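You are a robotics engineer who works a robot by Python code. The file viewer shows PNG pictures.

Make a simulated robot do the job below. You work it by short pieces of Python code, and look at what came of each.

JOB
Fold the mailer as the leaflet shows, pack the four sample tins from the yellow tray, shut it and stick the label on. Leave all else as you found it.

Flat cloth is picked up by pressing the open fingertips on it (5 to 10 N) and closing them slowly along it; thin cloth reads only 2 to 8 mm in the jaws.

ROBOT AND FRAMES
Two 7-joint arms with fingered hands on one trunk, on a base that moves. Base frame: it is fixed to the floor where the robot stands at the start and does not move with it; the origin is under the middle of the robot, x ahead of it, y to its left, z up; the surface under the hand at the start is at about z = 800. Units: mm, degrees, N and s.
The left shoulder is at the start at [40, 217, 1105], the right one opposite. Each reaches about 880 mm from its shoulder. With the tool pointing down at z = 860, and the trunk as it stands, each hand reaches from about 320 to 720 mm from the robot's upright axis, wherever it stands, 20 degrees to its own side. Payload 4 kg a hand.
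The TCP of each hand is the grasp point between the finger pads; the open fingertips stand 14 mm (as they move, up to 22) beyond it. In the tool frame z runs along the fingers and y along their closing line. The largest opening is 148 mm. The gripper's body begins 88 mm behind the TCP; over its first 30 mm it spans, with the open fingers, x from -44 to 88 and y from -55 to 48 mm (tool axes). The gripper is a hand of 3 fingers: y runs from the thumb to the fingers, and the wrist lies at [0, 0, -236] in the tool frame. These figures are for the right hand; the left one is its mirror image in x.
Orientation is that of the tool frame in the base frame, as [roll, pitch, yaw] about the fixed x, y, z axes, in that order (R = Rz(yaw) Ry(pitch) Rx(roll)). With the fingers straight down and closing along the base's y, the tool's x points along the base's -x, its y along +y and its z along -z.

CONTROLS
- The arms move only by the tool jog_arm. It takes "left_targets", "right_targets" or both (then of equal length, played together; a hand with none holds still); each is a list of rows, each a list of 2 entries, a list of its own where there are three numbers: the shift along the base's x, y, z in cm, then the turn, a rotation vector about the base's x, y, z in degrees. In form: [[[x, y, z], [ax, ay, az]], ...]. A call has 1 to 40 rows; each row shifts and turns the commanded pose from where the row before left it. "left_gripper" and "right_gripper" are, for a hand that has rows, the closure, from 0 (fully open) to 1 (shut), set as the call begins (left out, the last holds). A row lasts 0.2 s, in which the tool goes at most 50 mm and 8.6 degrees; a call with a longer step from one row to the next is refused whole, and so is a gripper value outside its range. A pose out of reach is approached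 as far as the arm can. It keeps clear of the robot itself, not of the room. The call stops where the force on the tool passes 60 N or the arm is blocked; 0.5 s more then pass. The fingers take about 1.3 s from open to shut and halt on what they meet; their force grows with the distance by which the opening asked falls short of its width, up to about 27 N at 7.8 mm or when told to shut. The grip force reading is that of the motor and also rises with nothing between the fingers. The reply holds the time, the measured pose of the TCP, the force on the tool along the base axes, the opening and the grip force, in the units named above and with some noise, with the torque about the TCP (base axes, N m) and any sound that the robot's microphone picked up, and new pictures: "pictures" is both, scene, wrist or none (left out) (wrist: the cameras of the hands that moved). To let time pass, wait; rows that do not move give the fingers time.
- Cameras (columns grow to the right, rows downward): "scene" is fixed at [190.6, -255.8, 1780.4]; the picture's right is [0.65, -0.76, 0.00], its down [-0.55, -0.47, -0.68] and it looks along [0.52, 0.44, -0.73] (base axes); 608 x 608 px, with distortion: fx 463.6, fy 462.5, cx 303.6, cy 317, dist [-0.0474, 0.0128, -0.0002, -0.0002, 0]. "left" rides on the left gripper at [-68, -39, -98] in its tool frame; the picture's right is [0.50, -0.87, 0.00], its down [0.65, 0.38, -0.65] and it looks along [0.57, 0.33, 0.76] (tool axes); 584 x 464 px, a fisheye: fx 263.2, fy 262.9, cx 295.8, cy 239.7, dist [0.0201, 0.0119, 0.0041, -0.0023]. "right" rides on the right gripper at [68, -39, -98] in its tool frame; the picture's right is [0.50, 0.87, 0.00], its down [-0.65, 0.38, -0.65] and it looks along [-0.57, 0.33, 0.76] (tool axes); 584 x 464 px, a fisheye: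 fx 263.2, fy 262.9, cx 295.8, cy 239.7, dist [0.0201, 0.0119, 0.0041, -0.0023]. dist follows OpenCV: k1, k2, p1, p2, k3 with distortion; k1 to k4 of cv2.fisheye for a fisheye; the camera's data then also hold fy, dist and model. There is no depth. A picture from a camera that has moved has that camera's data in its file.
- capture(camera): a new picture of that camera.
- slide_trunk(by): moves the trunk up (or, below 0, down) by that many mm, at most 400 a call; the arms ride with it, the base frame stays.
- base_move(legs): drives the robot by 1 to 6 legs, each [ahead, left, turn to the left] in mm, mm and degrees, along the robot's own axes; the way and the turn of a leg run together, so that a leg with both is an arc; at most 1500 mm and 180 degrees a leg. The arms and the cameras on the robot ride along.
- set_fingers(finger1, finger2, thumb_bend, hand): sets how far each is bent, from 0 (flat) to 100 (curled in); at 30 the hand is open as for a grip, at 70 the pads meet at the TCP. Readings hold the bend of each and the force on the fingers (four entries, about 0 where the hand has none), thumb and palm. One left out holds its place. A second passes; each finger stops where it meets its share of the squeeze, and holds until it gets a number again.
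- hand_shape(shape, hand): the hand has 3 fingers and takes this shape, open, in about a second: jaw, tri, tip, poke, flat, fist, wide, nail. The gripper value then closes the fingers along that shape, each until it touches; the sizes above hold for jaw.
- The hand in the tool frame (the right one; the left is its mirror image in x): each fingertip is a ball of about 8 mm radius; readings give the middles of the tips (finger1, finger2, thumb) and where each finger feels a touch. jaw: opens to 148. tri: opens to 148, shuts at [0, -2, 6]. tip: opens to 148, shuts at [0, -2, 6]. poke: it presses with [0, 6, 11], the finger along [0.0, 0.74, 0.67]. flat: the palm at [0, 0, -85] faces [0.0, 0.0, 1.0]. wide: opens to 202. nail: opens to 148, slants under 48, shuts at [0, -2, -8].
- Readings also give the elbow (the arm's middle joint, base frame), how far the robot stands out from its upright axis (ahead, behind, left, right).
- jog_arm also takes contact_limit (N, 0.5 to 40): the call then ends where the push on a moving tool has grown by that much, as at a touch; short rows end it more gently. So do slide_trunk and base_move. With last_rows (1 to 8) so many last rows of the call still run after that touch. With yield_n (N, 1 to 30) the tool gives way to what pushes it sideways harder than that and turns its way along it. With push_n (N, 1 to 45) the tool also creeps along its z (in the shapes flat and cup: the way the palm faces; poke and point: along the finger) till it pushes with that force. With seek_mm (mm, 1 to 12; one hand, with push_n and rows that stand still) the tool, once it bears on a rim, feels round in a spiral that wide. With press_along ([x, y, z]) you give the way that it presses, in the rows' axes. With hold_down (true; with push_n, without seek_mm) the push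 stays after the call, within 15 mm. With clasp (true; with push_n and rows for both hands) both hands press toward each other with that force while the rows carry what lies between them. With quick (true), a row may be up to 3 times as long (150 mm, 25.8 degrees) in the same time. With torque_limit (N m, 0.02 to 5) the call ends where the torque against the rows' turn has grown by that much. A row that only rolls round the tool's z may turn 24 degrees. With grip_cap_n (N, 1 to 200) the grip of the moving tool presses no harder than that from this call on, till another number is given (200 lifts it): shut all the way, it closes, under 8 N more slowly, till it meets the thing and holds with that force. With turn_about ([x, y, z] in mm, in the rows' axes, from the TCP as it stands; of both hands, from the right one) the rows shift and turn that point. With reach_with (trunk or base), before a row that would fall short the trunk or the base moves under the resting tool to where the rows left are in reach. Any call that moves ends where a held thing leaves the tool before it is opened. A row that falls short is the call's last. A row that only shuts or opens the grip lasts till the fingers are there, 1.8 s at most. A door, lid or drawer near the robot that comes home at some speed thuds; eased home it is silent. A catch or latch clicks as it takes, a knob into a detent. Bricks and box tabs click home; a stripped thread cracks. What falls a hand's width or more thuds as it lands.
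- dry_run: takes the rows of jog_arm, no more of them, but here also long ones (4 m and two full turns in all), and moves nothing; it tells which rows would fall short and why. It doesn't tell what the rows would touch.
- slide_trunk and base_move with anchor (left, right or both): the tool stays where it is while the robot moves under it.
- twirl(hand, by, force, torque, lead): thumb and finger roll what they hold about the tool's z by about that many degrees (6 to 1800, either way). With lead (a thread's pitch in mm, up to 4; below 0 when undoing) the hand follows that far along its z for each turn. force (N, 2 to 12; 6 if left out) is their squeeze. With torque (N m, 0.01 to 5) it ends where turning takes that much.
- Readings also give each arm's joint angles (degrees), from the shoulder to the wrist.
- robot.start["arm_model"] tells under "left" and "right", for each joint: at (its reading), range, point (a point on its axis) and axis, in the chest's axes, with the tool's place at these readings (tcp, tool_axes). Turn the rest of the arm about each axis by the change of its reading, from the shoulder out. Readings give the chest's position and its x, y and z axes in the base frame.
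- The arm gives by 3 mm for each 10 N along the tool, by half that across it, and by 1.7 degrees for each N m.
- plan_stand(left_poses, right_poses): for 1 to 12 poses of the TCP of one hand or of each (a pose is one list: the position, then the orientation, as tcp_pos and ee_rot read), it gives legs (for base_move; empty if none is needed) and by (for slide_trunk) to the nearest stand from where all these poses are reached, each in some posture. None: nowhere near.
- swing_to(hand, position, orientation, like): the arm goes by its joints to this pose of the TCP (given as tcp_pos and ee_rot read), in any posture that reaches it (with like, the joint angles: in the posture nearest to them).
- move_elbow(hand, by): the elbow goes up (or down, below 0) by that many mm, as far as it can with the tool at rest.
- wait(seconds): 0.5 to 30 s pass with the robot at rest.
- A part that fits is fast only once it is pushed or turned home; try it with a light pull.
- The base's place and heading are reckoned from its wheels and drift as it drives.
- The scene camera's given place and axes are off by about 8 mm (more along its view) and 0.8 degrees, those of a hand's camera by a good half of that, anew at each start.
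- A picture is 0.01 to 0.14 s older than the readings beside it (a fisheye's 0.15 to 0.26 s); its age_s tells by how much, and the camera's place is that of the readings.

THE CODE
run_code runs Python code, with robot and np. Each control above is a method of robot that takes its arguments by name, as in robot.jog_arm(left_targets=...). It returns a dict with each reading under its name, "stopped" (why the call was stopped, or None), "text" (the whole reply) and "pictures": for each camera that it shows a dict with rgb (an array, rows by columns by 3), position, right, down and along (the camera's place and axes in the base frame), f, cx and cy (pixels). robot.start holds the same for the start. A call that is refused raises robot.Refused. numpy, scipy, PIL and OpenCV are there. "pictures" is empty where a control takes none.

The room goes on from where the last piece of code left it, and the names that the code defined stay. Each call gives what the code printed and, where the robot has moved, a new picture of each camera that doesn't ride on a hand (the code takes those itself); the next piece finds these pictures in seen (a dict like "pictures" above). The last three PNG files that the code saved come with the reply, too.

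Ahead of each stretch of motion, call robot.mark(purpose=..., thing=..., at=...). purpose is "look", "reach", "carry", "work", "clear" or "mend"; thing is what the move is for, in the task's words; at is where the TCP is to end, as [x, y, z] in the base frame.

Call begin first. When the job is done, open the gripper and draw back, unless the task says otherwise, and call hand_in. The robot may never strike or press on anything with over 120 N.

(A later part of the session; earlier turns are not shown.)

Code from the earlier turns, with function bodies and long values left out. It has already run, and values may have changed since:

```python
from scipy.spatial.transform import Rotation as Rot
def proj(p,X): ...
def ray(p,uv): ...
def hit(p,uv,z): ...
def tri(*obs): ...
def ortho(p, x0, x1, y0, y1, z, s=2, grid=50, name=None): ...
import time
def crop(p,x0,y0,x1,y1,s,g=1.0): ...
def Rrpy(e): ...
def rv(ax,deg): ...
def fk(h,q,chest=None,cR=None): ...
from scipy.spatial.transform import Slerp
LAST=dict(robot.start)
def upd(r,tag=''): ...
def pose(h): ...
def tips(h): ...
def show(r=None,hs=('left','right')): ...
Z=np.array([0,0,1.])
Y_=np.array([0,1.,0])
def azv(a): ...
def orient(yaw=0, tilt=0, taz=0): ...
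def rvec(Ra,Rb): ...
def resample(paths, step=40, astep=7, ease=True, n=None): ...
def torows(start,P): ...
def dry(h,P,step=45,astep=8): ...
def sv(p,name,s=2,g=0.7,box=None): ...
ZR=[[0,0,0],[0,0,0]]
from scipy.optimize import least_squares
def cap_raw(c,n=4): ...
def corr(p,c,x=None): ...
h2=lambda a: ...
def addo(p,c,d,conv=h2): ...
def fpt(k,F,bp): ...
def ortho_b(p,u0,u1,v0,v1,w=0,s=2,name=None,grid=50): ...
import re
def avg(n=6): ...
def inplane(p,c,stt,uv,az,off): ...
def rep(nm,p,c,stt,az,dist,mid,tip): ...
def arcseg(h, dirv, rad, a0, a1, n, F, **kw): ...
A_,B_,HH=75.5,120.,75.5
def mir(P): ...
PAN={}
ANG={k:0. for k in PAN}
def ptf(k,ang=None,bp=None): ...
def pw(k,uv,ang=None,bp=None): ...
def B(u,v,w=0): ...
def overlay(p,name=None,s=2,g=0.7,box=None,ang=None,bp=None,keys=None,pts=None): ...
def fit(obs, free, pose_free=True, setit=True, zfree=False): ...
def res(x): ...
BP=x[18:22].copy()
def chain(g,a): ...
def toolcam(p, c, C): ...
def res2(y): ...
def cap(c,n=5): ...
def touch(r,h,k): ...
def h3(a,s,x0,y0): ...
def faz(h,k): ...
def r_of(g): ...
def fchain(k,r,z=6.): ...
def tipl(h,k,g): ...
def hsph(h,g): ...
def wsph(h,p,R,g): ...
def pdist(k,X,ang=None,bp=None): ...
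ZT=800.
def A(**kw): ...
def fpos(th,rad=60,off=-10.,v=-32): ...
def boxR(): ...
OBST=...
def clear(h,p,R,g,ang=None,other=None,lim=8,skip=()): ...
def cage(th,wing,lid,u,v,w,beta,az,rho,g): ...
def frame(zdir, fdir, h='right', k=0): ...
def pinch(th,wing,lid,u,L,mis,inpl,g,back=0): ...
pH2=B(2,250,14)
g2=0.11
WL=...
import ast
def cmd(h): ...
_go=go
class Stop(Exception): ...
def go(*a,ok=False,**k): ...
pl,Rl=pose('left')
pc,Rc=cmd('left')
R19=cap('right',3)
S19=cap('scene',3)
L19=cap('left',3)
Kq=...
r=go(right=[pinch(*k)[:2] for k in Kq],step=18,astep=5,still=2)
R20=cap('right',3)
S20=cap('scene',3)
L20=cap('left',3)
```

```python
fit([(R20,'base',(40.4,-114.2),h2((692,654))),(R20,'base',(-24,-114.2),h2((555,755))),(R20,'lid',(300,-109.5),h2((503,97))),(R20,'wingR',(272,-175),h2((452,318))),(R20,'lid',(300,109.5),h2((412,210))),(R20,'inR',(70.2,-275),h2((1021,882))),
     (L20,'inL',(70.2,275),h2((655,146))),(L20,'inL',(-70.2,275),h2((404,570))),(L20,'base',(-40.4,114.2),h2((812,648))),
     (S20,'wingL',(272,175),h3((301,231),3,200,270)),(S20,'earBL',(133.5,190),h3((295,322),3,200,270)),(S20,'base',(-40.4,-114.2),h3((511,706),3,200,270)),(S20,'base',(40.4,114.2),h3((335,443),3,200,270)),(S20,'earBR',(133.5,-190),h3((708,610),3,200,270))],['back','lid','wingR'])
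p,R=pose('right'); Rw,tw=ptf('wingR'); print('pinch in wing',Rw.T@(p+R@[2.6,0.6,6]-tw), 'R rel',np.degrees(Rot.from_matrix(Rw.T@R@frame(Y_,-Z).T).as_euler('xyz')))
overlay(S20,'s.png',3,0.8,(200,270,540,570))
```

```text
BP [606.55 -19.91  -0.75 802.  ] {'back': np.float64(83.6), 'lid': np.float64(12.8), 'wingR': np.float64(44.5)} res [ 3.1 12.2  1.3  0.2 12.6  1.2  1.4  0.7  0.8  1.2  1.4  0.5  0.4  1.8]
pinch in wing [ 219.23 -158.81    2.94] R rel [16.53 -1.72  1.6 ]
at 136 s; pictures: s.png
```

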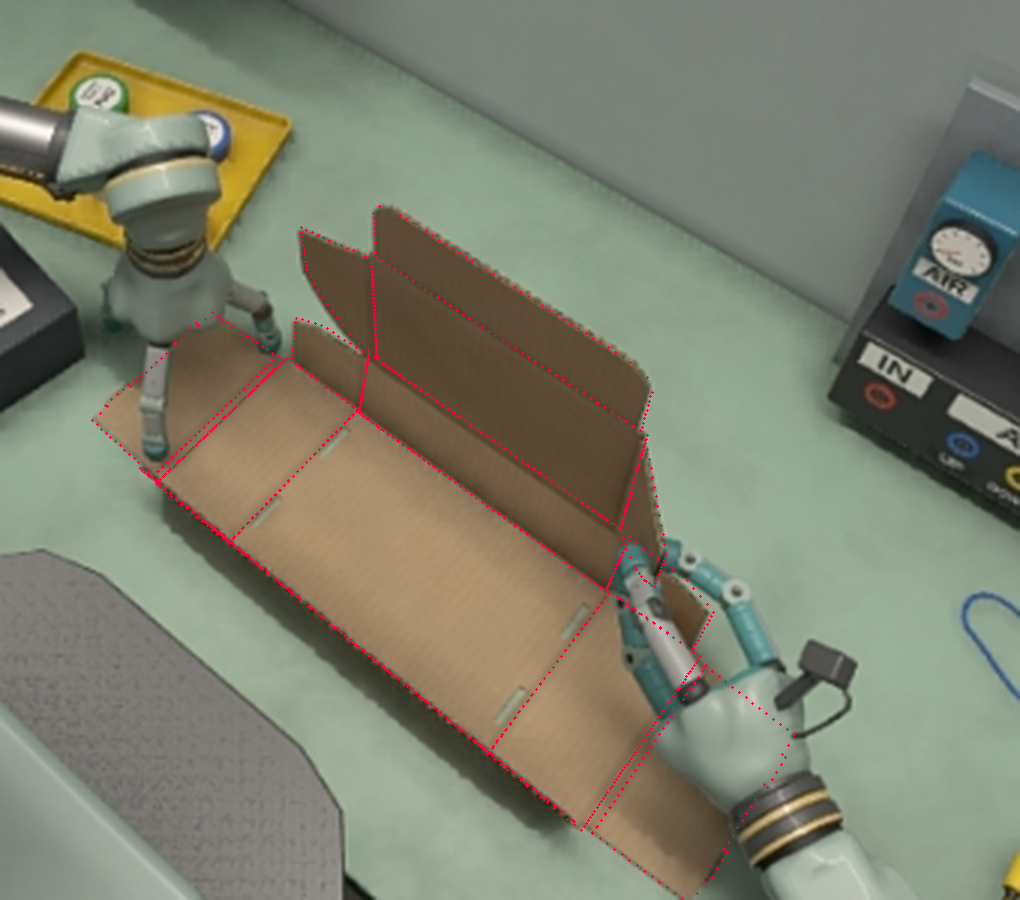

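```python
def minclear(h,p,R,g,a,skip=()):
    S,N=wsph(h,p,R,g); best=(99,'')
    for k in PAN:
        if k in skip: continue
        d=pdist(k,S[:,:3],a)-S[:,3]; i=d.argmin(); best=min(best,(d[i],k+'/'+N[i]))
    d=S[:,2]-S[:,3]-ZT; i=d.argmin(); best=min(best,(d[i],'table/'+N[i]))
    return round(best[0],1),best[1]
for th in(118,124,130,135):
    for wing in(30,38):
        out=[]
        for mis in(10,14,18):
            for inpl in(-5,-15,-25,-35):
                p,R,g,a=pinch(th,wing,11,219,48,mis,inpl,0.97); out.append((minclear('right',p,R,g,a,['wingR']),mis,inpl,p.round().tolist(),(p-236*R[:,2]).round().tolist()))
        print(th,wing,max(out))
```

```text
118 30 ((np.float64(38.3), 'lid/f2T'), 10, -15, [581.0, -177.0, 907.0], [481.0, -390.0, 905.0])
118 38 ((np.float64(36.7), 'earFR/f1p'), 18, -15, [577.0, -173.0, 903.0], [479.0, -387.0, 901.0])
124 30 ((np.float64(37.5), 'lid/f0T'), 18, -15, [571.0, -177.0, 897.0], [495.0, -400.0, 906.0])
124 38 ((np.float64(22.3), 'earFR/f1p'), 18, -25, [566.0, -173.0, 893.0], [449.0, -376.0, 912.0])
130 30 ((np.float64(23.7), 'earFR/f2m'), 18, -25, [562.0, -176.0, 885.0], [461.0, -388.0, 915.0])
130 38 ((np.float64(13.9), 'earFR/f1p'), 18, -25, [558.0, -172.0, 880.0], [439.0, -376.0, 887.0])
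135 30 ((np.float64(11.9), 'earFR/f2m'), 18, -35, [554.0, -176.0, 875.0], [429.0, -370.0, 924.0])
135 38 ((np.float64(1.8), 'earFR/f1p'), 18, -35, [551.0, -172.0, 870.0], [410.0, -360.0, 896.0])
at 136 s; pictures: none, as the robot has not moved
```

```python
Kq=[(94,42,12,219.5,48,16,-6,0.97),(104,40,11,219.5,48,17,-11,0.97),(113,38,11,219.5,48,17,-16,0.97),(122,36,11,219.5,48,17,-22,0.97),(131,34,11,219.5,48,17,-28,0.97)]
print(pinch(83.6,44.5,12.8,219.2,48,16.5,-1.6,0.97)[0],pose('right')[0])
t=dry('right',[pinch(*k)[:2] for k in Kq],step=15,astep=5); print(t)
if t.startswith('every'):
    r=go(right=[pinch(*k)[:2] for k in Kq[:3]],step=14,astep=5,still=2); show(r)
    ANG.update(back=113,wingR=38,lid=11)
    R21=cap('right',3); S21=cap('scene',3); overlay(R21,'r.png'); overlay(S21,'s.png',3,0.8,(200,290,540,590))
```

```text
[ 645.35 -170.17  940.98] [ 639.6 -167.1  939.6]
every row is in reach
right fingertips at the last pose, as now bent (base frame): [[568.0, -172.0, 888.0], [561.0, -170.0, 874.0], [556.0, -166.0, 882.0]]
stopped: None | clock 138.1
left p [616.6, 231.8, 814.4] rot [179.8, -1.1, -120.2] F [2.3, 3.3, 28.5] T [-0.4, 0.82, -0.53] w 131.6 gf 0.1 ff [5.6, 17.1, 0.0, 0.1, 7.1, 0.0]
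   tips [[617.0, 305.3, 807.5], [553.0, 195.3, 810.2], [679.9, 194.8, 808.0]] q [82.7, 49.7, -90.1, 115.3, -128.6, 104.4, 2.6] bend [35.0, 34.0, 35.0]
right p [587.2, -171.7, 912.7] rot [-93.4, -57.1, -23.1] F [2.3, 1.3, 0.1] T [0.05, -0.04, -0.04] w 0.9 gf 9.7 ff [10.9, 0.1, 0.0, 0.0, 0.9, 0.1]
   tips [[599.5, -170.7, 918.8], [588.9, -167.0, 905.3], [584.5, -164.2, 916.1]] q [-3.7, 54.7, -8.0, 124.9, -65.9, 38.7, -134.5] bend [68.0, 71.0, 70.0]
   > left_mean force: [1.45, 4.43, 28.25]
   > left_still pressing with: 28
   > left_touch: [[-70.4, 36.5, 13.7], [67.2, 41.1, 12.9], [0.6, -74.6, 12.4]]
   > right_mean force: [2.02, 0.83, 0.33]
   > right_touch: [[6.8, 2.7, 6.6], -, [5.6, -12.9, -14.7]]
   > right joints allow a turn about the tool's z of: [360.0, -40.0]
at 138 s; pictures: scene, r.png, s.png
```

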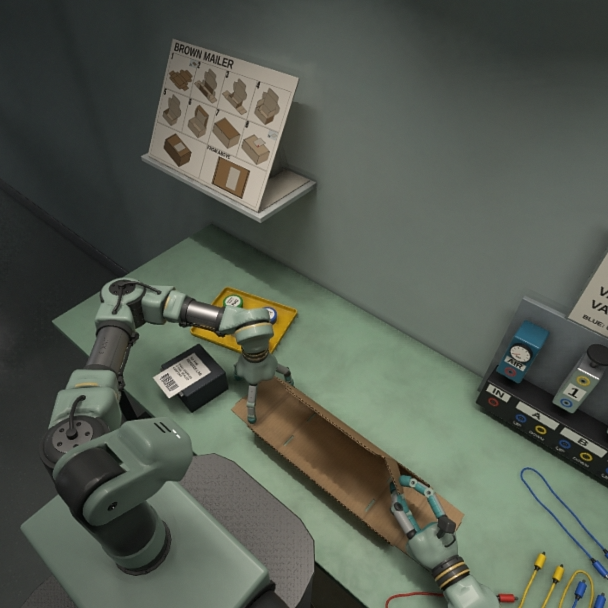

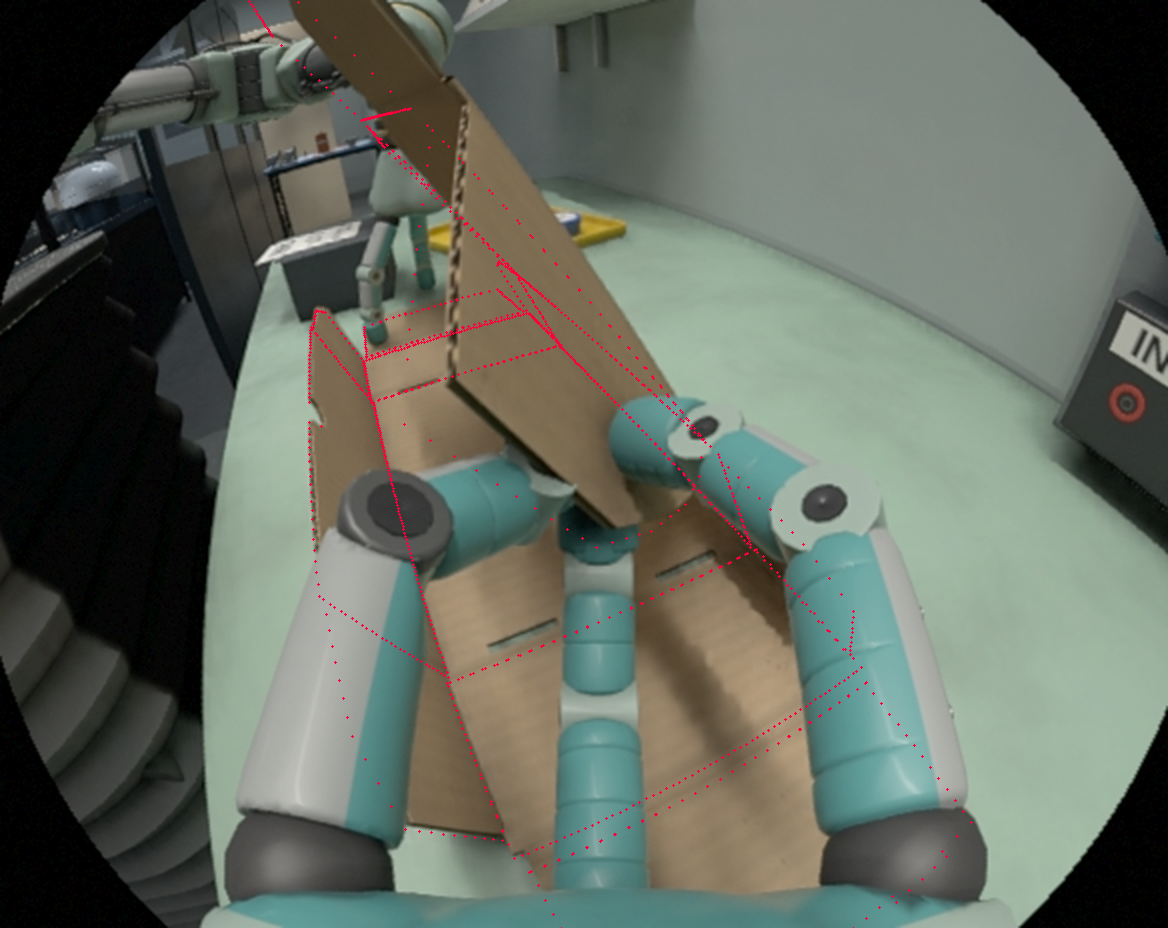

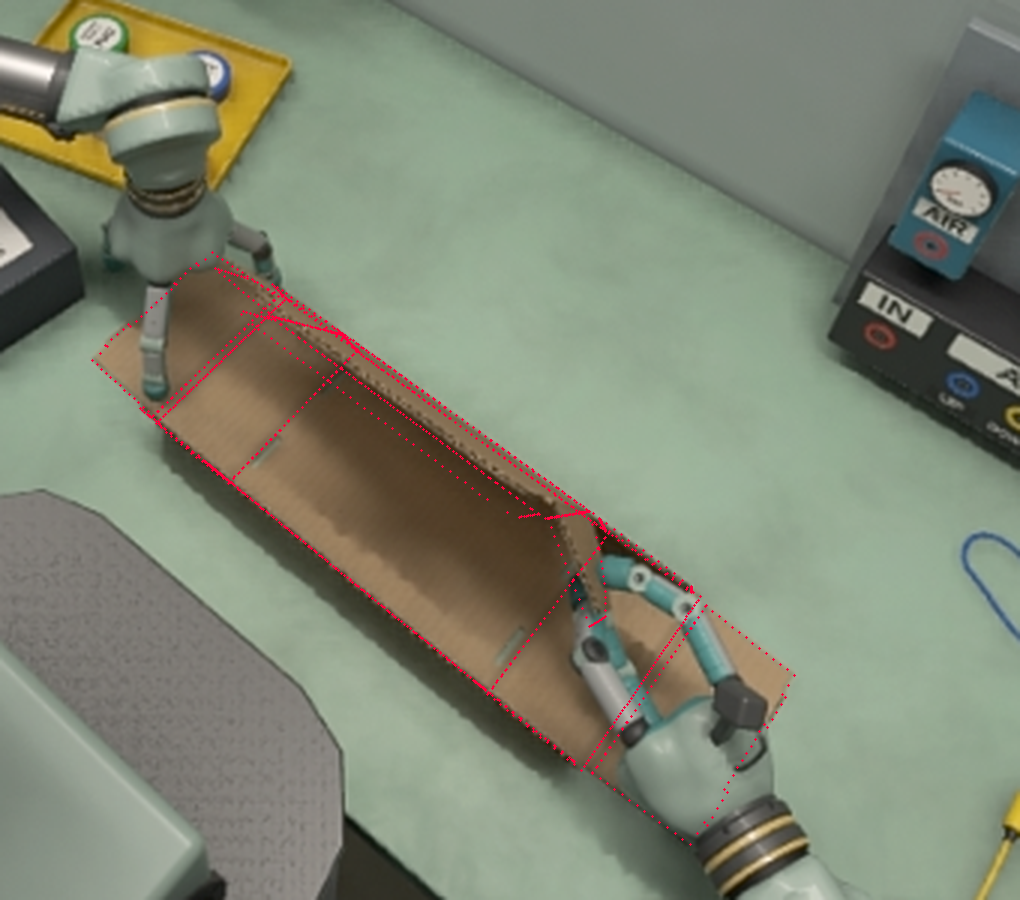

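```python
fit([(R21,'base',(40.4,-114.2),h2((686,567))),(R21,'base',(-40.4,-114.2),h2((523,636))),(R21,'base',(-40.4,114.2),h2((418,387))),(R21,'lid',(300,-109.5),h2((452,77))),(R21,'wingR',(272,-175),h2((450,380))),(R21,'wingR',(216,-175),h2((616,527))),(R21,'earFR',(-82,-190),h2((502,835))),
     (S21,'inR',(70.2,-275),h3((795,676),3,200,290)),(S21,'inL',(-70.2,275),h3((95,358),3,200,290))],['back','lid','wingR'])
p,R=pose('right'); Rw,tw=ptf('wingR'); print('pinch in wing',Rw.T@(p+R@[2.6,0.6,6]-tw), 'R rel',np.degrees(Rot.from_matrix(Rw.T@R@frame(Y_,-Z).T).as_euler('xyz')))
overlay(R21,'r.png'); L21=cap('left',3); overlay(L21,'l.png')
```

```text
BP [607.67 -19.1   -0.9  802.  ] {'back': np.float64(108.8), 'lid': np.float64(13.4), 'wingR': np.float64(38.5)} res [0.8 1.1 1.2 1.9 3.3 2.7 0.6 0.7 0.7]
pinch in wing [ 220.2  -160.48    1.84] R rel [17.31 -1.82 14.78]
at 138 s; pictures: r.png, l.png
```

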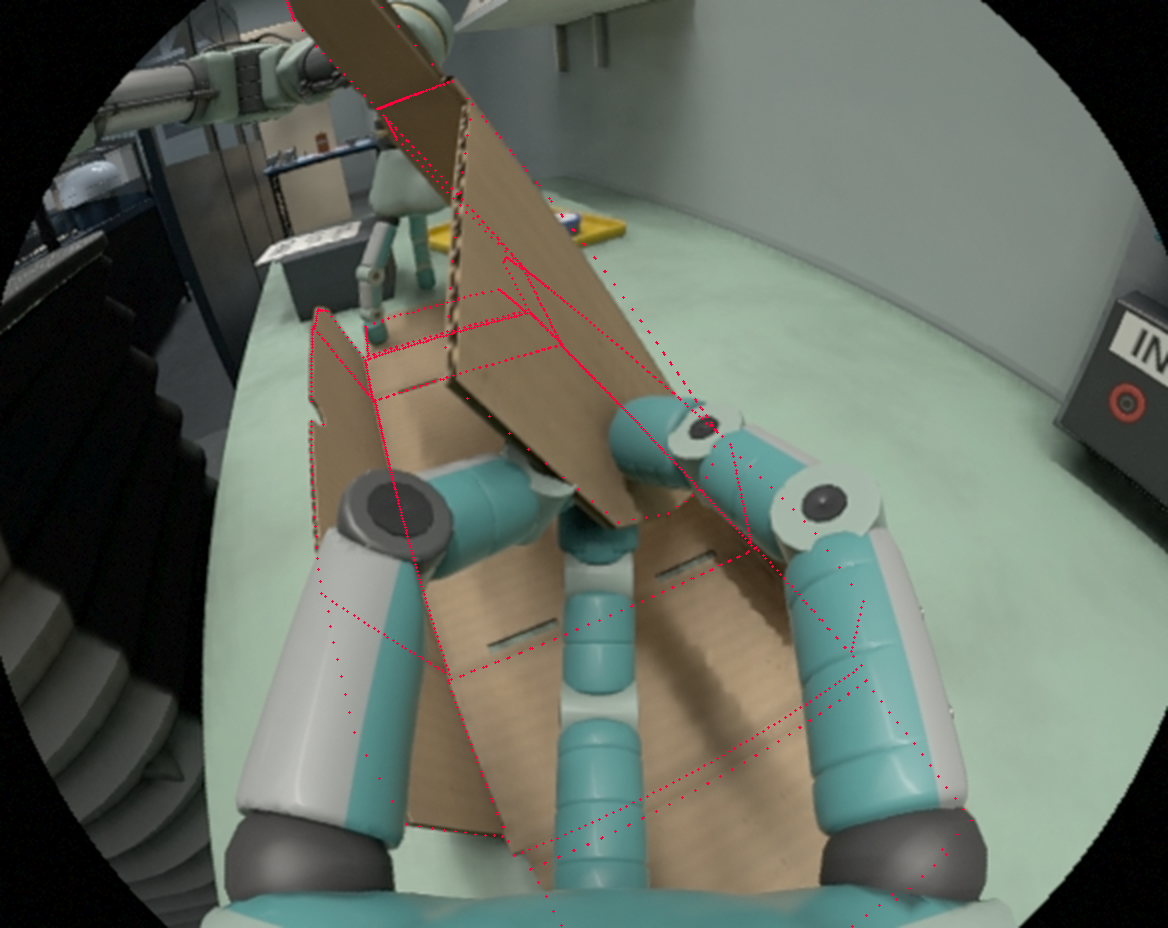

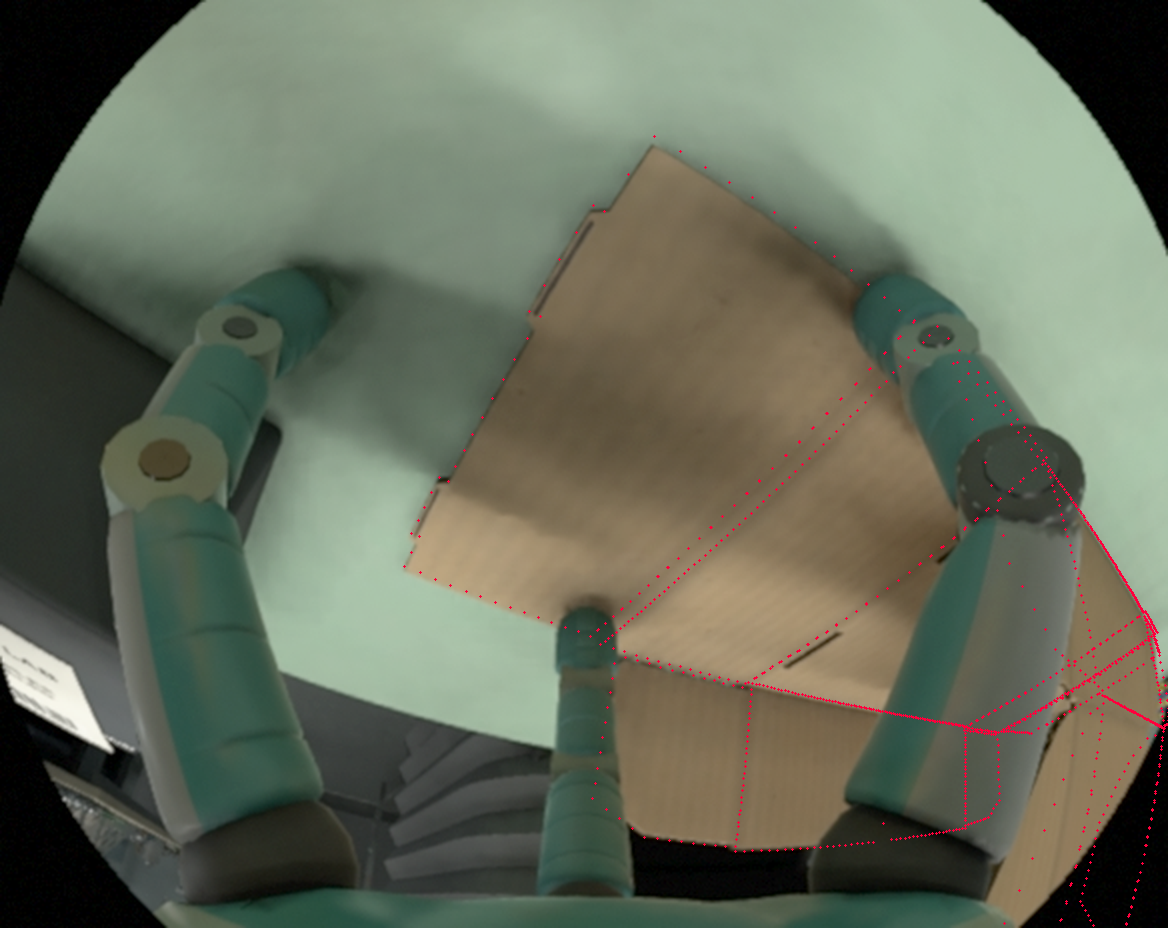

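```python
Kq=[(117,37,13,220.5,50,17,-19,0.97),(125,35,13,220.5,50,17,-25,0.97),(132,33,13,220.5,50,17,-31,0.97)]
for k in Kq:
    p,R,g,a=pinch(*k); print(p,minclear('right',p,R,g,a,['wingR']),(p-236*R[:,2]).round())
t=dry('right',[pinch(*k)[:2] for k in Kq],step=15,astep=5); print(t)
if t.startswith('every') and minclear('right',p,R,g,a,['wingR'])[0]>5:
    r=go(right=[pinch(*k)[:2] for k in Kq],step=12,astep=4,still=2); show(r)
    r=upd(robot.wait(seconds=4)); print(r['right_mean force'])
    ANG.update(back=129,wingR=33,lid=14)
    R22=cap('right',3); S22=cap('scene',3); overlay(R22,'r.png'); overlay(S22,'s.png',3,0.8,(200,290,540,590))
```

```text
[ 576.71 -174.05  903.92] (np.float64(35.7), 'earFR/f1p') [ 470. -384.  913.]
[ 564.28 -174.73  890.12] (np.float64(24.0), 'earFR/f1p') [ 449. -380.  909.]
[ 555.   -175.35  877.06] (np.float64(12.1), 'earFR/f2m') [ 429. -373.  905.]
every row is in reach
right fingertips at the last pose, as now bent (base frame): [[565.0, -175.0, 883.0], [558.0, -173.0, 869.0], [552.0, -168.0, 877.0]]
stopped: None | clock 140.0
left p [616.3, 231.6, 815.3] rot [179.8, -1.0, -120.3] F [1.2, 3.1, 30.1] T [-0.33, 0.73, -0.56] w 132.4 gf 0.1 ff [6.6, 16.6, 0.1, 0.0, 7.9, 0.0]
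   tips [[616.9, 305.2, 808.5], [551.2, 194.5, 810.8], [679.5, 194.5, 808.9]] q [82.8, 49.7, -90.2, 115.3, -128.7, 104.5, 2.6] bend [35.0, 34.0, 34.0]
right p [553.4, -175.9, 876.4] rot [-112.7, -72.1, -11.0] F [2.9, 2.6, 0.6] T [0.05, -0.04, 0.02] w 0.4 gf 10.6 ff [9.8, 0.0, 0.0, 0.0, 0.6, 0.0]
   tips [[564.3, -174.5, 884.6], [557.0, -173.1, 868.7], [552.5, -168.8, 877.7]] q [-16.9, 56.6, -4.9, 132.3, -76.4, 27.5, -140.6] bend [68.0, 70.0, 70.0]
   > left_mean force: [1.19, 2.67, 29.48]
   > left_still pressing with: 28
   > left_touch: [[-69.4, 36.9, 14.0], [68.1, 40.2, 13.3], [0.1, -75.6, 12.0]]
   > right_mean force: [2.57, 3.45, 1.43]
   > right_touch: [[6.8, 3.5, 6.9], -, [6.9, -13.4, -15.3]]
   > right joints allow a turn about the tool's z of: [360.0, -30.0]
[2.06, 2.89, 0.85]
at 144 s; pictures: scene, r.png, s.png
```

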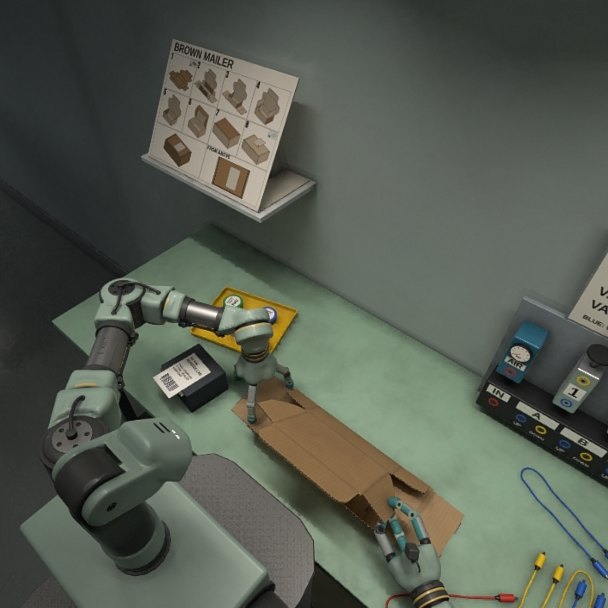

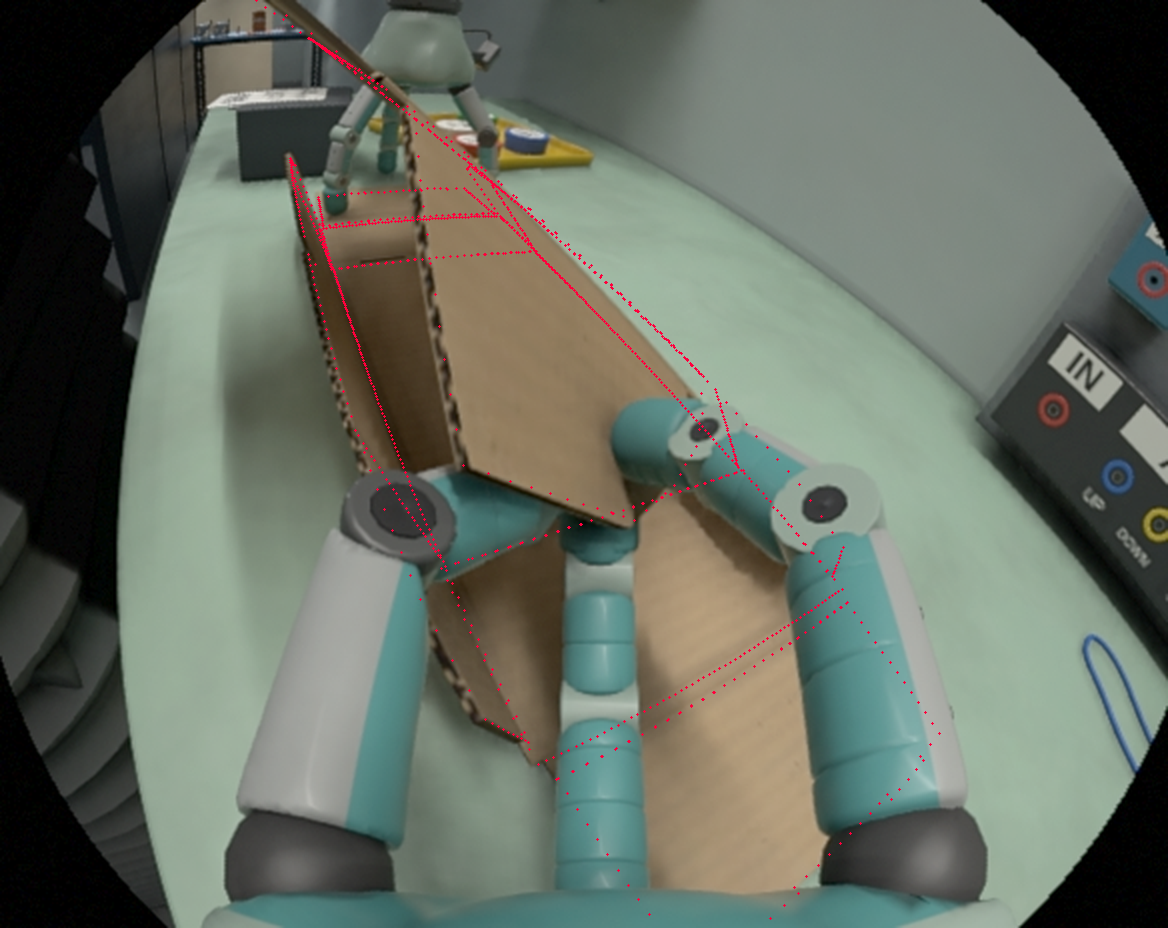

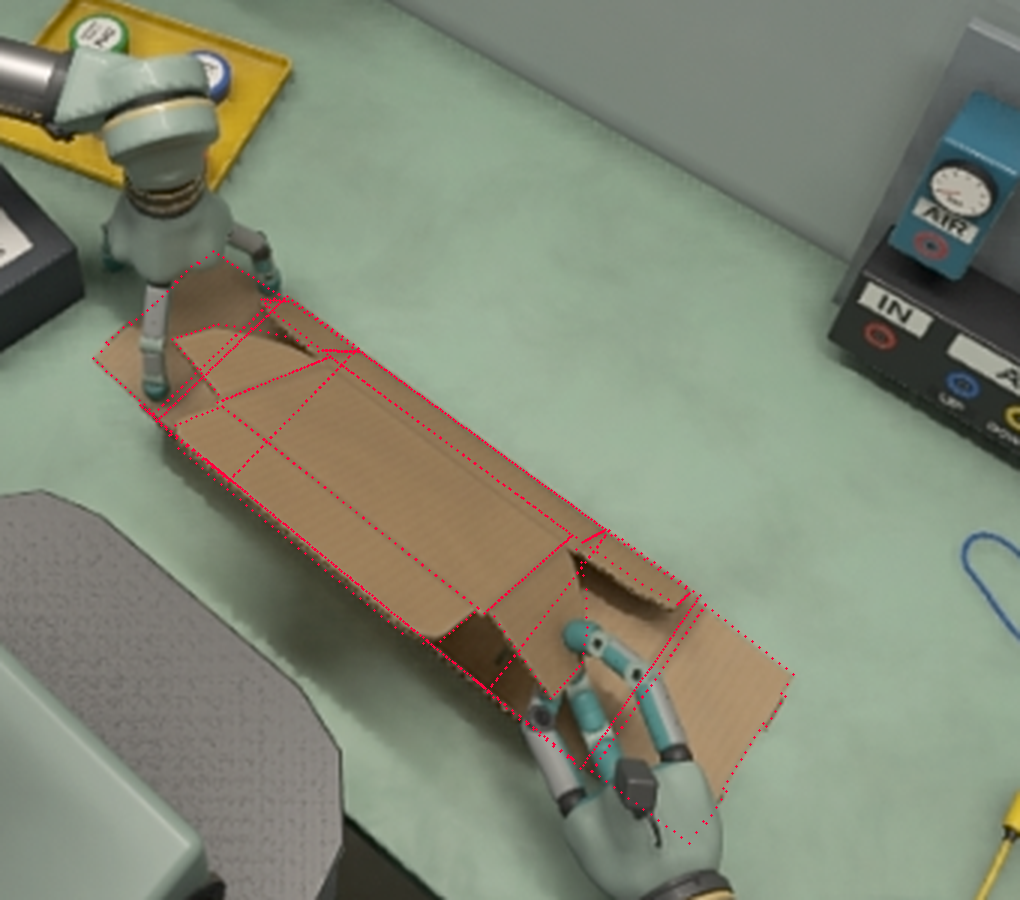

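```python
robot.mark(purpose='clear',thing='back wall and lid',at=[660,-205,940])
Kq=[(120,36,9,220.5,50,16,-22,0.97),(106,39,7,220.5,50,14,-14,0.97),(92,41,5,220.5,50,11,-7,0.97),(79,43,4,220.5,50,8,-2,0.97)]
r=go(right=[pinch(*k)[:2] for k in Kq],step=25,astep=7,still=1); show(r,['right'])
p,R=pose('right')
r=go(right=[(p-2*R[:,2],R),(p-10*R[:,2],R),(p-42*R[:,2],R)],n=5,rg=0.6,grip_cap_n=200); show(r,['right'])
ANG.update(back=78,wingR=43,lid=4)
R23=cap('right'); S23=cap('scene'); L23=cap('left'); overlay(R23,'r.png'); overlay(L23,'l.png'); overlay(S23,'s.png',3,0.8,(200,270,540,590))
```

```text
stopped: None | clock 146.6
right p [667.1, -171.6, 948.4] rot [-96.6, -23.7, -32.4] F [0.2, 0.8, -1.8] T [-0.05, 0.03, 0.01] w 0.6 gf 10.0 ff [9.6, 0.0, 0.0, 0.0, 0.0, 0.0]
   tips [[679.3, -172.6, 945.6], [665.6, -165.6, 942.8], [669.0, -166.0, 953.0]] q [25.8, 65.1, -36.4, 123.2, -76.8, 17.4, -68.9] bend [68.0, 71.0, 70.0]
   > left_still pressing with: 28
   > left_touch: [[-70.0, 37.0, 12.1], [67.8, 42.2, 13.2], [2.7, -76.5, 11.8]]
   > right_touch: [[5.3, 2.9, 5.9], -, -]
   > right joints allow a turn about the tool's z of: [360.0, -100.0]
stopped: None | clock 148.2
right p [644.9, -207.2, 954.3] rot [-96.4, -23.6, -32.4] F [0.1, 0.0, -0.1] T [-0.08, -0.01, 0.01] w 58.5 gf 0.0 ff [0.1, 0.0, 0.0, 0.1, 0.0, 0.0]
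   tips [[678.8, -225.4, 949.9], [628.5, -191.9, 924.8], [638.0, -190.8, 987.7]] q [10.9, 68.1, -20.2, 124.4, -63.6, 22.3, -84.0] bend [54.0, 54.0, 54.0]
   > left_still pressing with: 28
   > left_touch: [[-69.8, 36.8, 14.6], [68.4, 41.3, 13.0], [2.0, -75.5, 11.8]]
   > right joints allow a turn about the tool's z of: [360.0, -90.0]
at 148 s; pictures: scene, r.png, l.png, s.png
```

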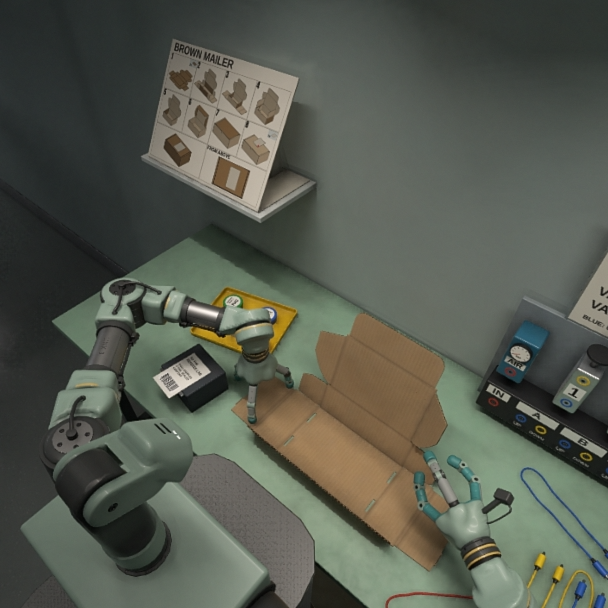

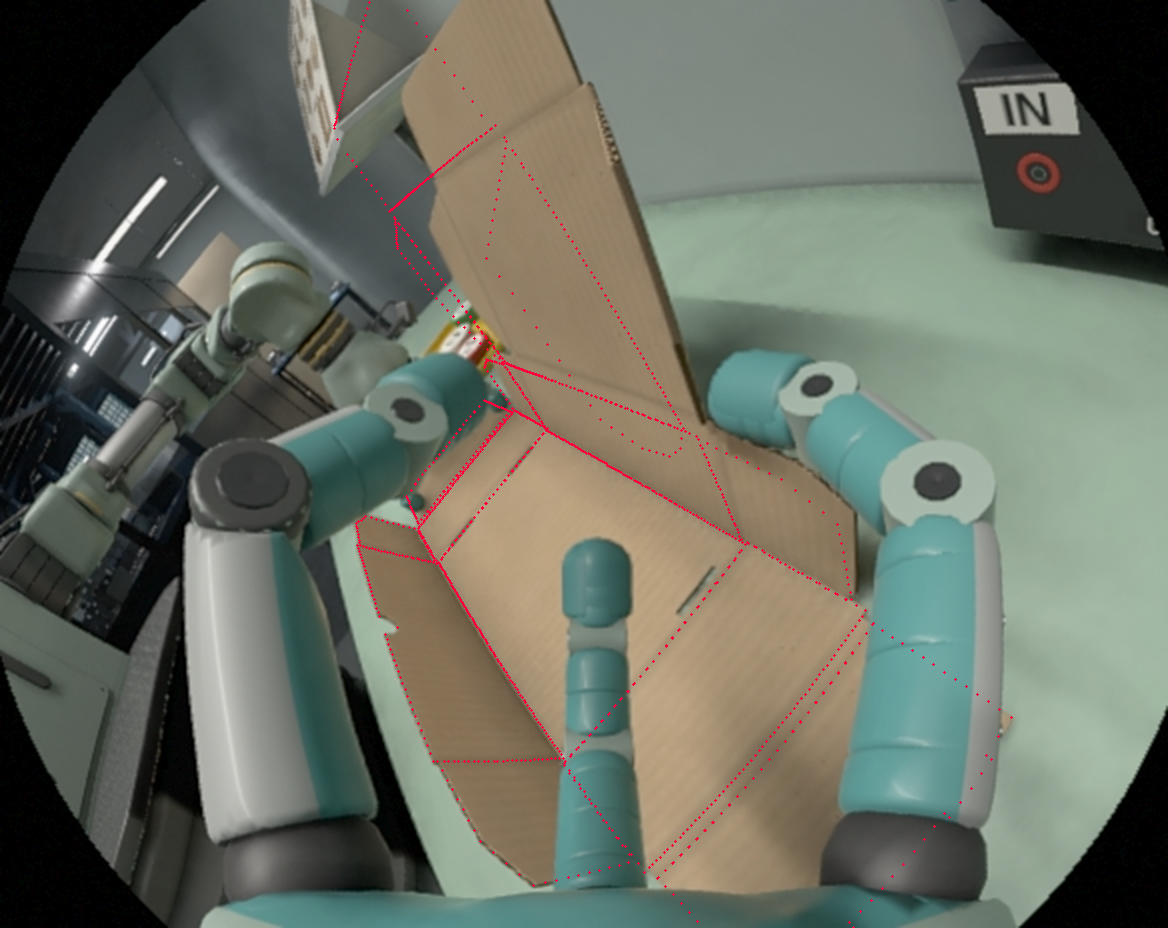

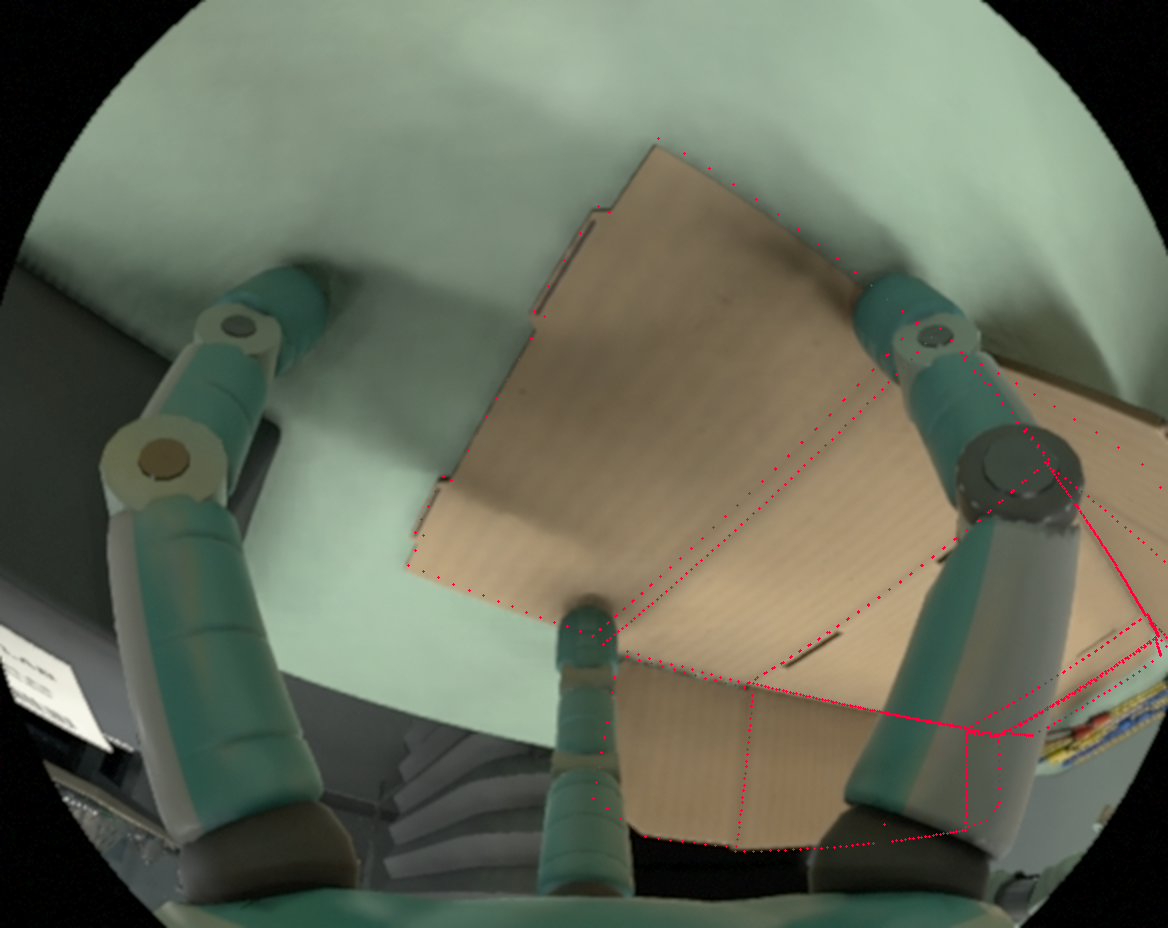

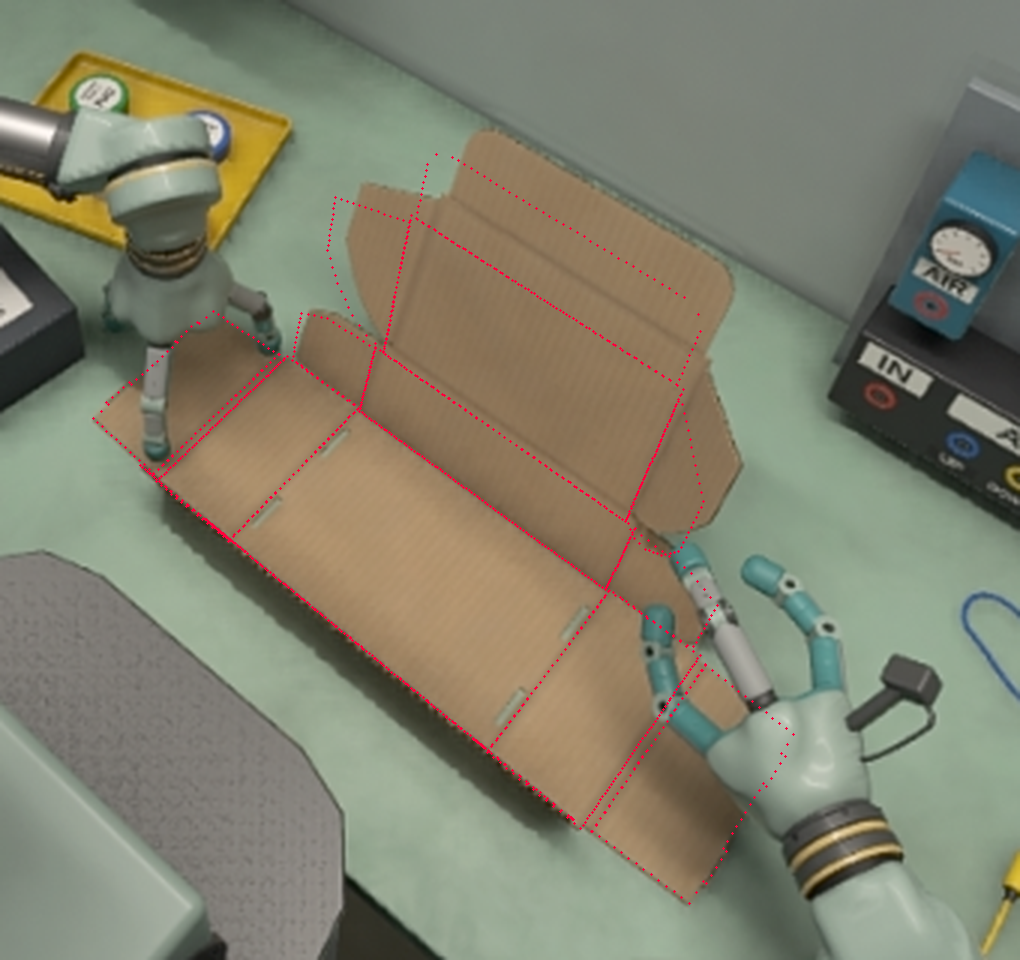

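```python
fit([(R23,'base',(40.4,-114.2),h2((696,590))),(R23,'lid',(300,-109.5),h2((588,84))),(R23,'wingR',(272,-175),h2((612,163))),(R23,'wingR',(216,-175),h2((678,345))),(R23,'earFR',(-133.5,-190),h2((533,885))),(R23,'earFR',(-146,-165),h2((481,840))),(R23,'earBR',(133.5,-190),h2((856,512))),(R23,'front',(-151,117.5),h2((358,548))),
     (S23,'inR',(70.2,-275),h3((795,736),3,200,270)),(S23,'inL',(-70.2,275),h3((95,418),3,200,270)),(S23,'wingL',(272,175),h3((361,184),3,200,270)),(S23,'wingR',(272,-175),h3((742,466),3,200,270)),(S23,'earBL',(133.5,190),h3((310,312),3,200,270)),(S23,'inR',(-70.2,-275),h3((688,903),3,200,270))],['back','lid','wingR','front'])
_HS={}
_hsph=hsph
def hsph(h,g):
    key=(h,tuple(np.ravel(g)))
    if key not in _HS: _HS[key]=_hsph(h,g)
    return _HS[key]
def panpack(a):
    out=[]
    for k in PAN:
        R,t=ptf(k,a); P=np.array(PAN[k][3],float); ab=np.roll(P,-1,0)-P; out.append((k,R,t,P,ab,(ab*ab).sum(-1),np.where(ab[:,1]==0,1e-9,ab[:,1])))
    return out
def pd2(pk,X):
    k,R,t,a,ab,n2,ay=pk; L=(X-t)@R; q=L[:,None,:2]-a
    s=np.clip((q*ab).sum(-1)/n2,0,1); e=q-s[...,None]*ab; d=np.sqrt((e*e).sum(-1).min(1))
    y=L[:,1:2]; c=((a[:,1]>y)!=(a[:,1]+ab[:,1]>y))&(L[:,:1]<ab[:,0]*(y-a[:,1])/ay+a[:,0])
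    d[c.sum(1)%2==1]=0
    return np.hypot(d,L[:,2]+1)-1
def shoulder(h): return np.array(LAST['chest position'])+[35,217 if h=='left' else -217,0]
def optpath(h,k,g,keys,R0s,other=None,m=12,lam=0.25,prior=0.05,first=None,act=None,rmax=615,rmin=300,nfev=40):
    # keys: (angles, point of fingertip k (or TCP if k is None), touched panels)
    S,N=hsph(h,g); N=np.array(N); tl=np.zeros(3) if k is None else tipl(h,k,g)
    act=[k] if act is None else act
    packs=[panpack(a) for a,_,_ in keys]; S2=None if other is None else wsph(*other)[0]; sh=shoulder(h)
    ftip=np.isin(N,['f%dT'%j for j in act]); fdist=np.isin(N,['f%dd'%j for j in act]); fmid=np.isin(N,['f%dm'%j for j in act])
    def one(i,w):
        R=Rot.from_rotvec(np.radians(w)).as_matrix()@R0s[i]; p=keys[i][1]-R@tl; X=S[:,:3]@R.T+p; v=np.zeros(len(S))
        for pk in packs[i]:
            mm=np.where(ftip,4,np.where(fdist,6,m)).astype(float)
            if pk[0] in keys[i][2]: mm=np.where(ftip,-9,np.where(fdist,0,np.where(fmid,4,m)))
            v=np.maximum(v,mm-(pd2(pk,X)-S[:,3]))
        v=np.maximum(v,np.where(ftip|fdist,0,m)-(X[:,2]-S[:,3]-ZT))
        for lo,hi in OBST.values(): v=np.maximum(v,m-(np.linalg.norm(np.maximum(0,np.maximum(np.array(lo)-X,X-np.array(hi))),axis=1)-S[:,3]))
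        if S2 is not None: v=np.maximum(v,m+10-(np.linalg.norm(X[:,None]-S2[None,:,:3],axis=-1)-S[:,None,3]-S2[None,:,3]).min(1))
        d=np.linalg.norm(p-236*R[:,2]-sh)
        return np.r_[v,max(0,d-rmax,rmin-d),prior*w],p,R
    cache={}
    def f(x):
        r=[];Rs=[]
        for i in range(len(keys)):
            w=x[3*i:3*i+3]; key=(i,)+tuple(w)
            if key not in cache: cache[key]=one(i,w)
            r.append(cache[key][0]); Rs.append(cache[key][2])
        if first is not None: r.append(lam*0.4*rvec(first,Rs[0]))
        r+=[lam*rvec(Rs[i],Rs[i+1]) for i in range(len(keys)-1)]
        return np.concatenate(r)
    so=least_squares(f,np.full(3*len(keys),0.1),diff_step=None,x_scale=10,max_nfev=nfev,jac=lambda x:np.array([(f(x+0.3*e)-f(x))/0.3 for e in np.eye(len(x))]).T)
    return [one(i,so.x[3*i:3*i+3])[1:] for i in range(len(keys))],so.cost
def describe(h,R):
    z=R[:,2]; return 'tilt %.0f az %.0f'%(np.degrees(np.arccos(-z[2])),np.degrees(np.arctan2(-z[1],-z[0]))%360)
def report(h,g,keys,P,other=None,lim=8):
    for (a,q,_),(p,R) in zip(keys,P): print(np.round(q),describe(h,R),'wr',(p-236*R[:,2]).round(),clear(h,p,R,g,a,other,lim))
def earkey(name,e,L=55,H=46,off=-10,**kw):
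    a=A(**{name:e},**kw); su=-1 if name[3]=='F' else 1; sv_=1 if name[4]=='L' else -1
    return (a,pw(name,(su*(A_+H),sv_*(117.5+L),off),a),[name])
LH=('left',)+pose('left')+(g2,); Rnow=pose('right')[1]
keysB=[earkey('earBR',0,58,44,-16)]+[earkey('earBR',e,55,44) for e in(25,50,75,100,130)]
t0=time.time(); best=[]
for k in(0,1):
  for g in(0.6,0.85):
    R0s=[orient(az-(150 if k==0 else 30),55,az) if k==0 else orient(az-150,55,az) for az in(285,275,265,255,245,235)]
    P,c=optpath('right',k,g,keysB,R0s,LH,first=Rnow); print(k,g,round(c),time.time()-t0); best.append((c,k,g,P))
c,kB,gB,PB=min(best,key=lambda b:b[0]); report('right',gB,keysB,PB,LH)
```

```text
BP [607.19 -19.89  -1.   802.  ] {'back': np.float64(67.3), 'lid': np.float64(4.7), 'wingR': np.float64(36.3), 'front': np.float64(72.2)} res [1.7 1.4 0.8 0.3 0.3 0.6 1.4 2.1 0.4 0.5 1.5 0.5 1.4 0.6]
0 0.6 25 3.1139097213745117
0 0.85 226 6.449456214904785
1 0.6 101 9.988304615020752
1 0.85 248 13.025943040847778
[ 711. -197.  836.] tilt 85 az 246 wr [ 589. -404.  886.] ['earBR/f0T 6']
[ 684. -193.  848.] tilt 85 az 246 wr [ 565. -401.  897.] ['earBR/f0T 0']
[ 664. -181.  856.] tilt 83 az 246 wr [ 547. -388.  918.] ['earBR/f0T -0']
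[ 651. -162.  862.] tilt 81 az 245 wr [ 535. -365.  934.] ['earBR/f0T -0']
[ 646. -138.  864.] tilt 79 az 244 wr [ 530. -339.  943.] ['earBR/f0T 0']
[ 653. -111.  861.] tilt 78 az 244 wr [ 536. -309.  944.] ['earBR/f0T 0']
at 148 s; pictures: none, as the robot has not moved
```

```python
def dense_check(h,g,P,angs,other=None,lim=5,n=4):
    worst={}
    for i in range(len(P)-1):
        sl=Slerp([0,1],Rot.from_matrix([P[i][1],P[i+1][1]]))
        for t in np.linspace(0,1,n+1)[1:]:
            a0,a1=(angs[i],angs[i+1]) if isinstance(angs,list) else (angs,angs)
            a={k:a0[k]+t*(a1[k]-a0[k]) for k in a0}; gg=g[i]+t*(g[i+1]-g[i]) if isinstance(g,list) else g
            for s in clear(h,P[i][0]+t*(P[i+1][0]-P[i][0]),sl(t).as_matrix(),round(gg,2),a,other,lim):
                k,v=s.rsplit(' ',1); k='%d:%s'%(i,k); worst[k]=min(worst.get(k,99),float(v))
    print(worst)
p1,R1_=PB[0]; tlB=tipl('right',0,0.6)
WA=[(p1+[-14,-52,52],R1_),(p1+[-8,-36,6],R1_),(p1+[0,-14,0],R1_)]
dense_check('right',0.6,[pose('right')]+WA+PB,[ANG]*4+[k[0] for k in keysB],LH)
keysF=[earkey('earFR',0,56,46,-16,earBR=72)]+[earkey('earFR',e,55,46,earBR=72) for e in(25,50,75,100,130)]
best=[]
for k in(0,1,2):
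    P,c=optpath('right',k,0.6,keysF,[PB[-1][1]]*6,LH,first=PB[-1][1]); print(k,round(c)); best.append((c,k,0.6,P))
c,kF,gF,PF=min(best,key=lambda b:b[0]); report('right',gF,keysF,PF,LH)
print(dry('right',WA+PB+[(PB[-1][0]+[-20,-90,20],PB[-1][1]),(PF[0][0]+[0,-50,0],PF[0][1])]+PF))
```

```text
{'2:earBR/f0T': 5.0, '4:earBR/f0T': 0.0, '5:earBR/f0T': -0.0, '6:earBR/f0T': -0.0, '7:earBR/f0T': -0.0, '8:earBR/f0T': -0.0}
0 2
1 15
2 295
[ 499. -192.  841.] tilt 72 az 249 wr [ 413. -393.  950.] ['earFR/f0T 6']
[ 528. -190.  850.] tilt 73 az 248 wr [ 437. -392.  956.] ['earFR/f0T -0']
[ 549. -179.  857.] tilt 74 az 248 wr [ 455. -381.  960.] ['earFR/f0T -0']
[ 563. -161.  861.] tilt 74 az 247 wr [ 467. -362.  962.] ['earFR/f0T 0']
[ 569. -137.  863.] tilt 74 az 247 wr [ 471. -338.  962.] ['earFR/f0T 0']
[ 562. -109.  861.] tilt 75 az 247 wr [ 464. -311.  959.] ['earFR/f0T -0']
every row is in reach
right fingertips at the last pose, as now bent (base frame): [[561.0, -108.0, 860.0], [521.0, -78.0, 902.0], [580.0, -96.0, 922.0]]
at 148 s; pictures: scene
```

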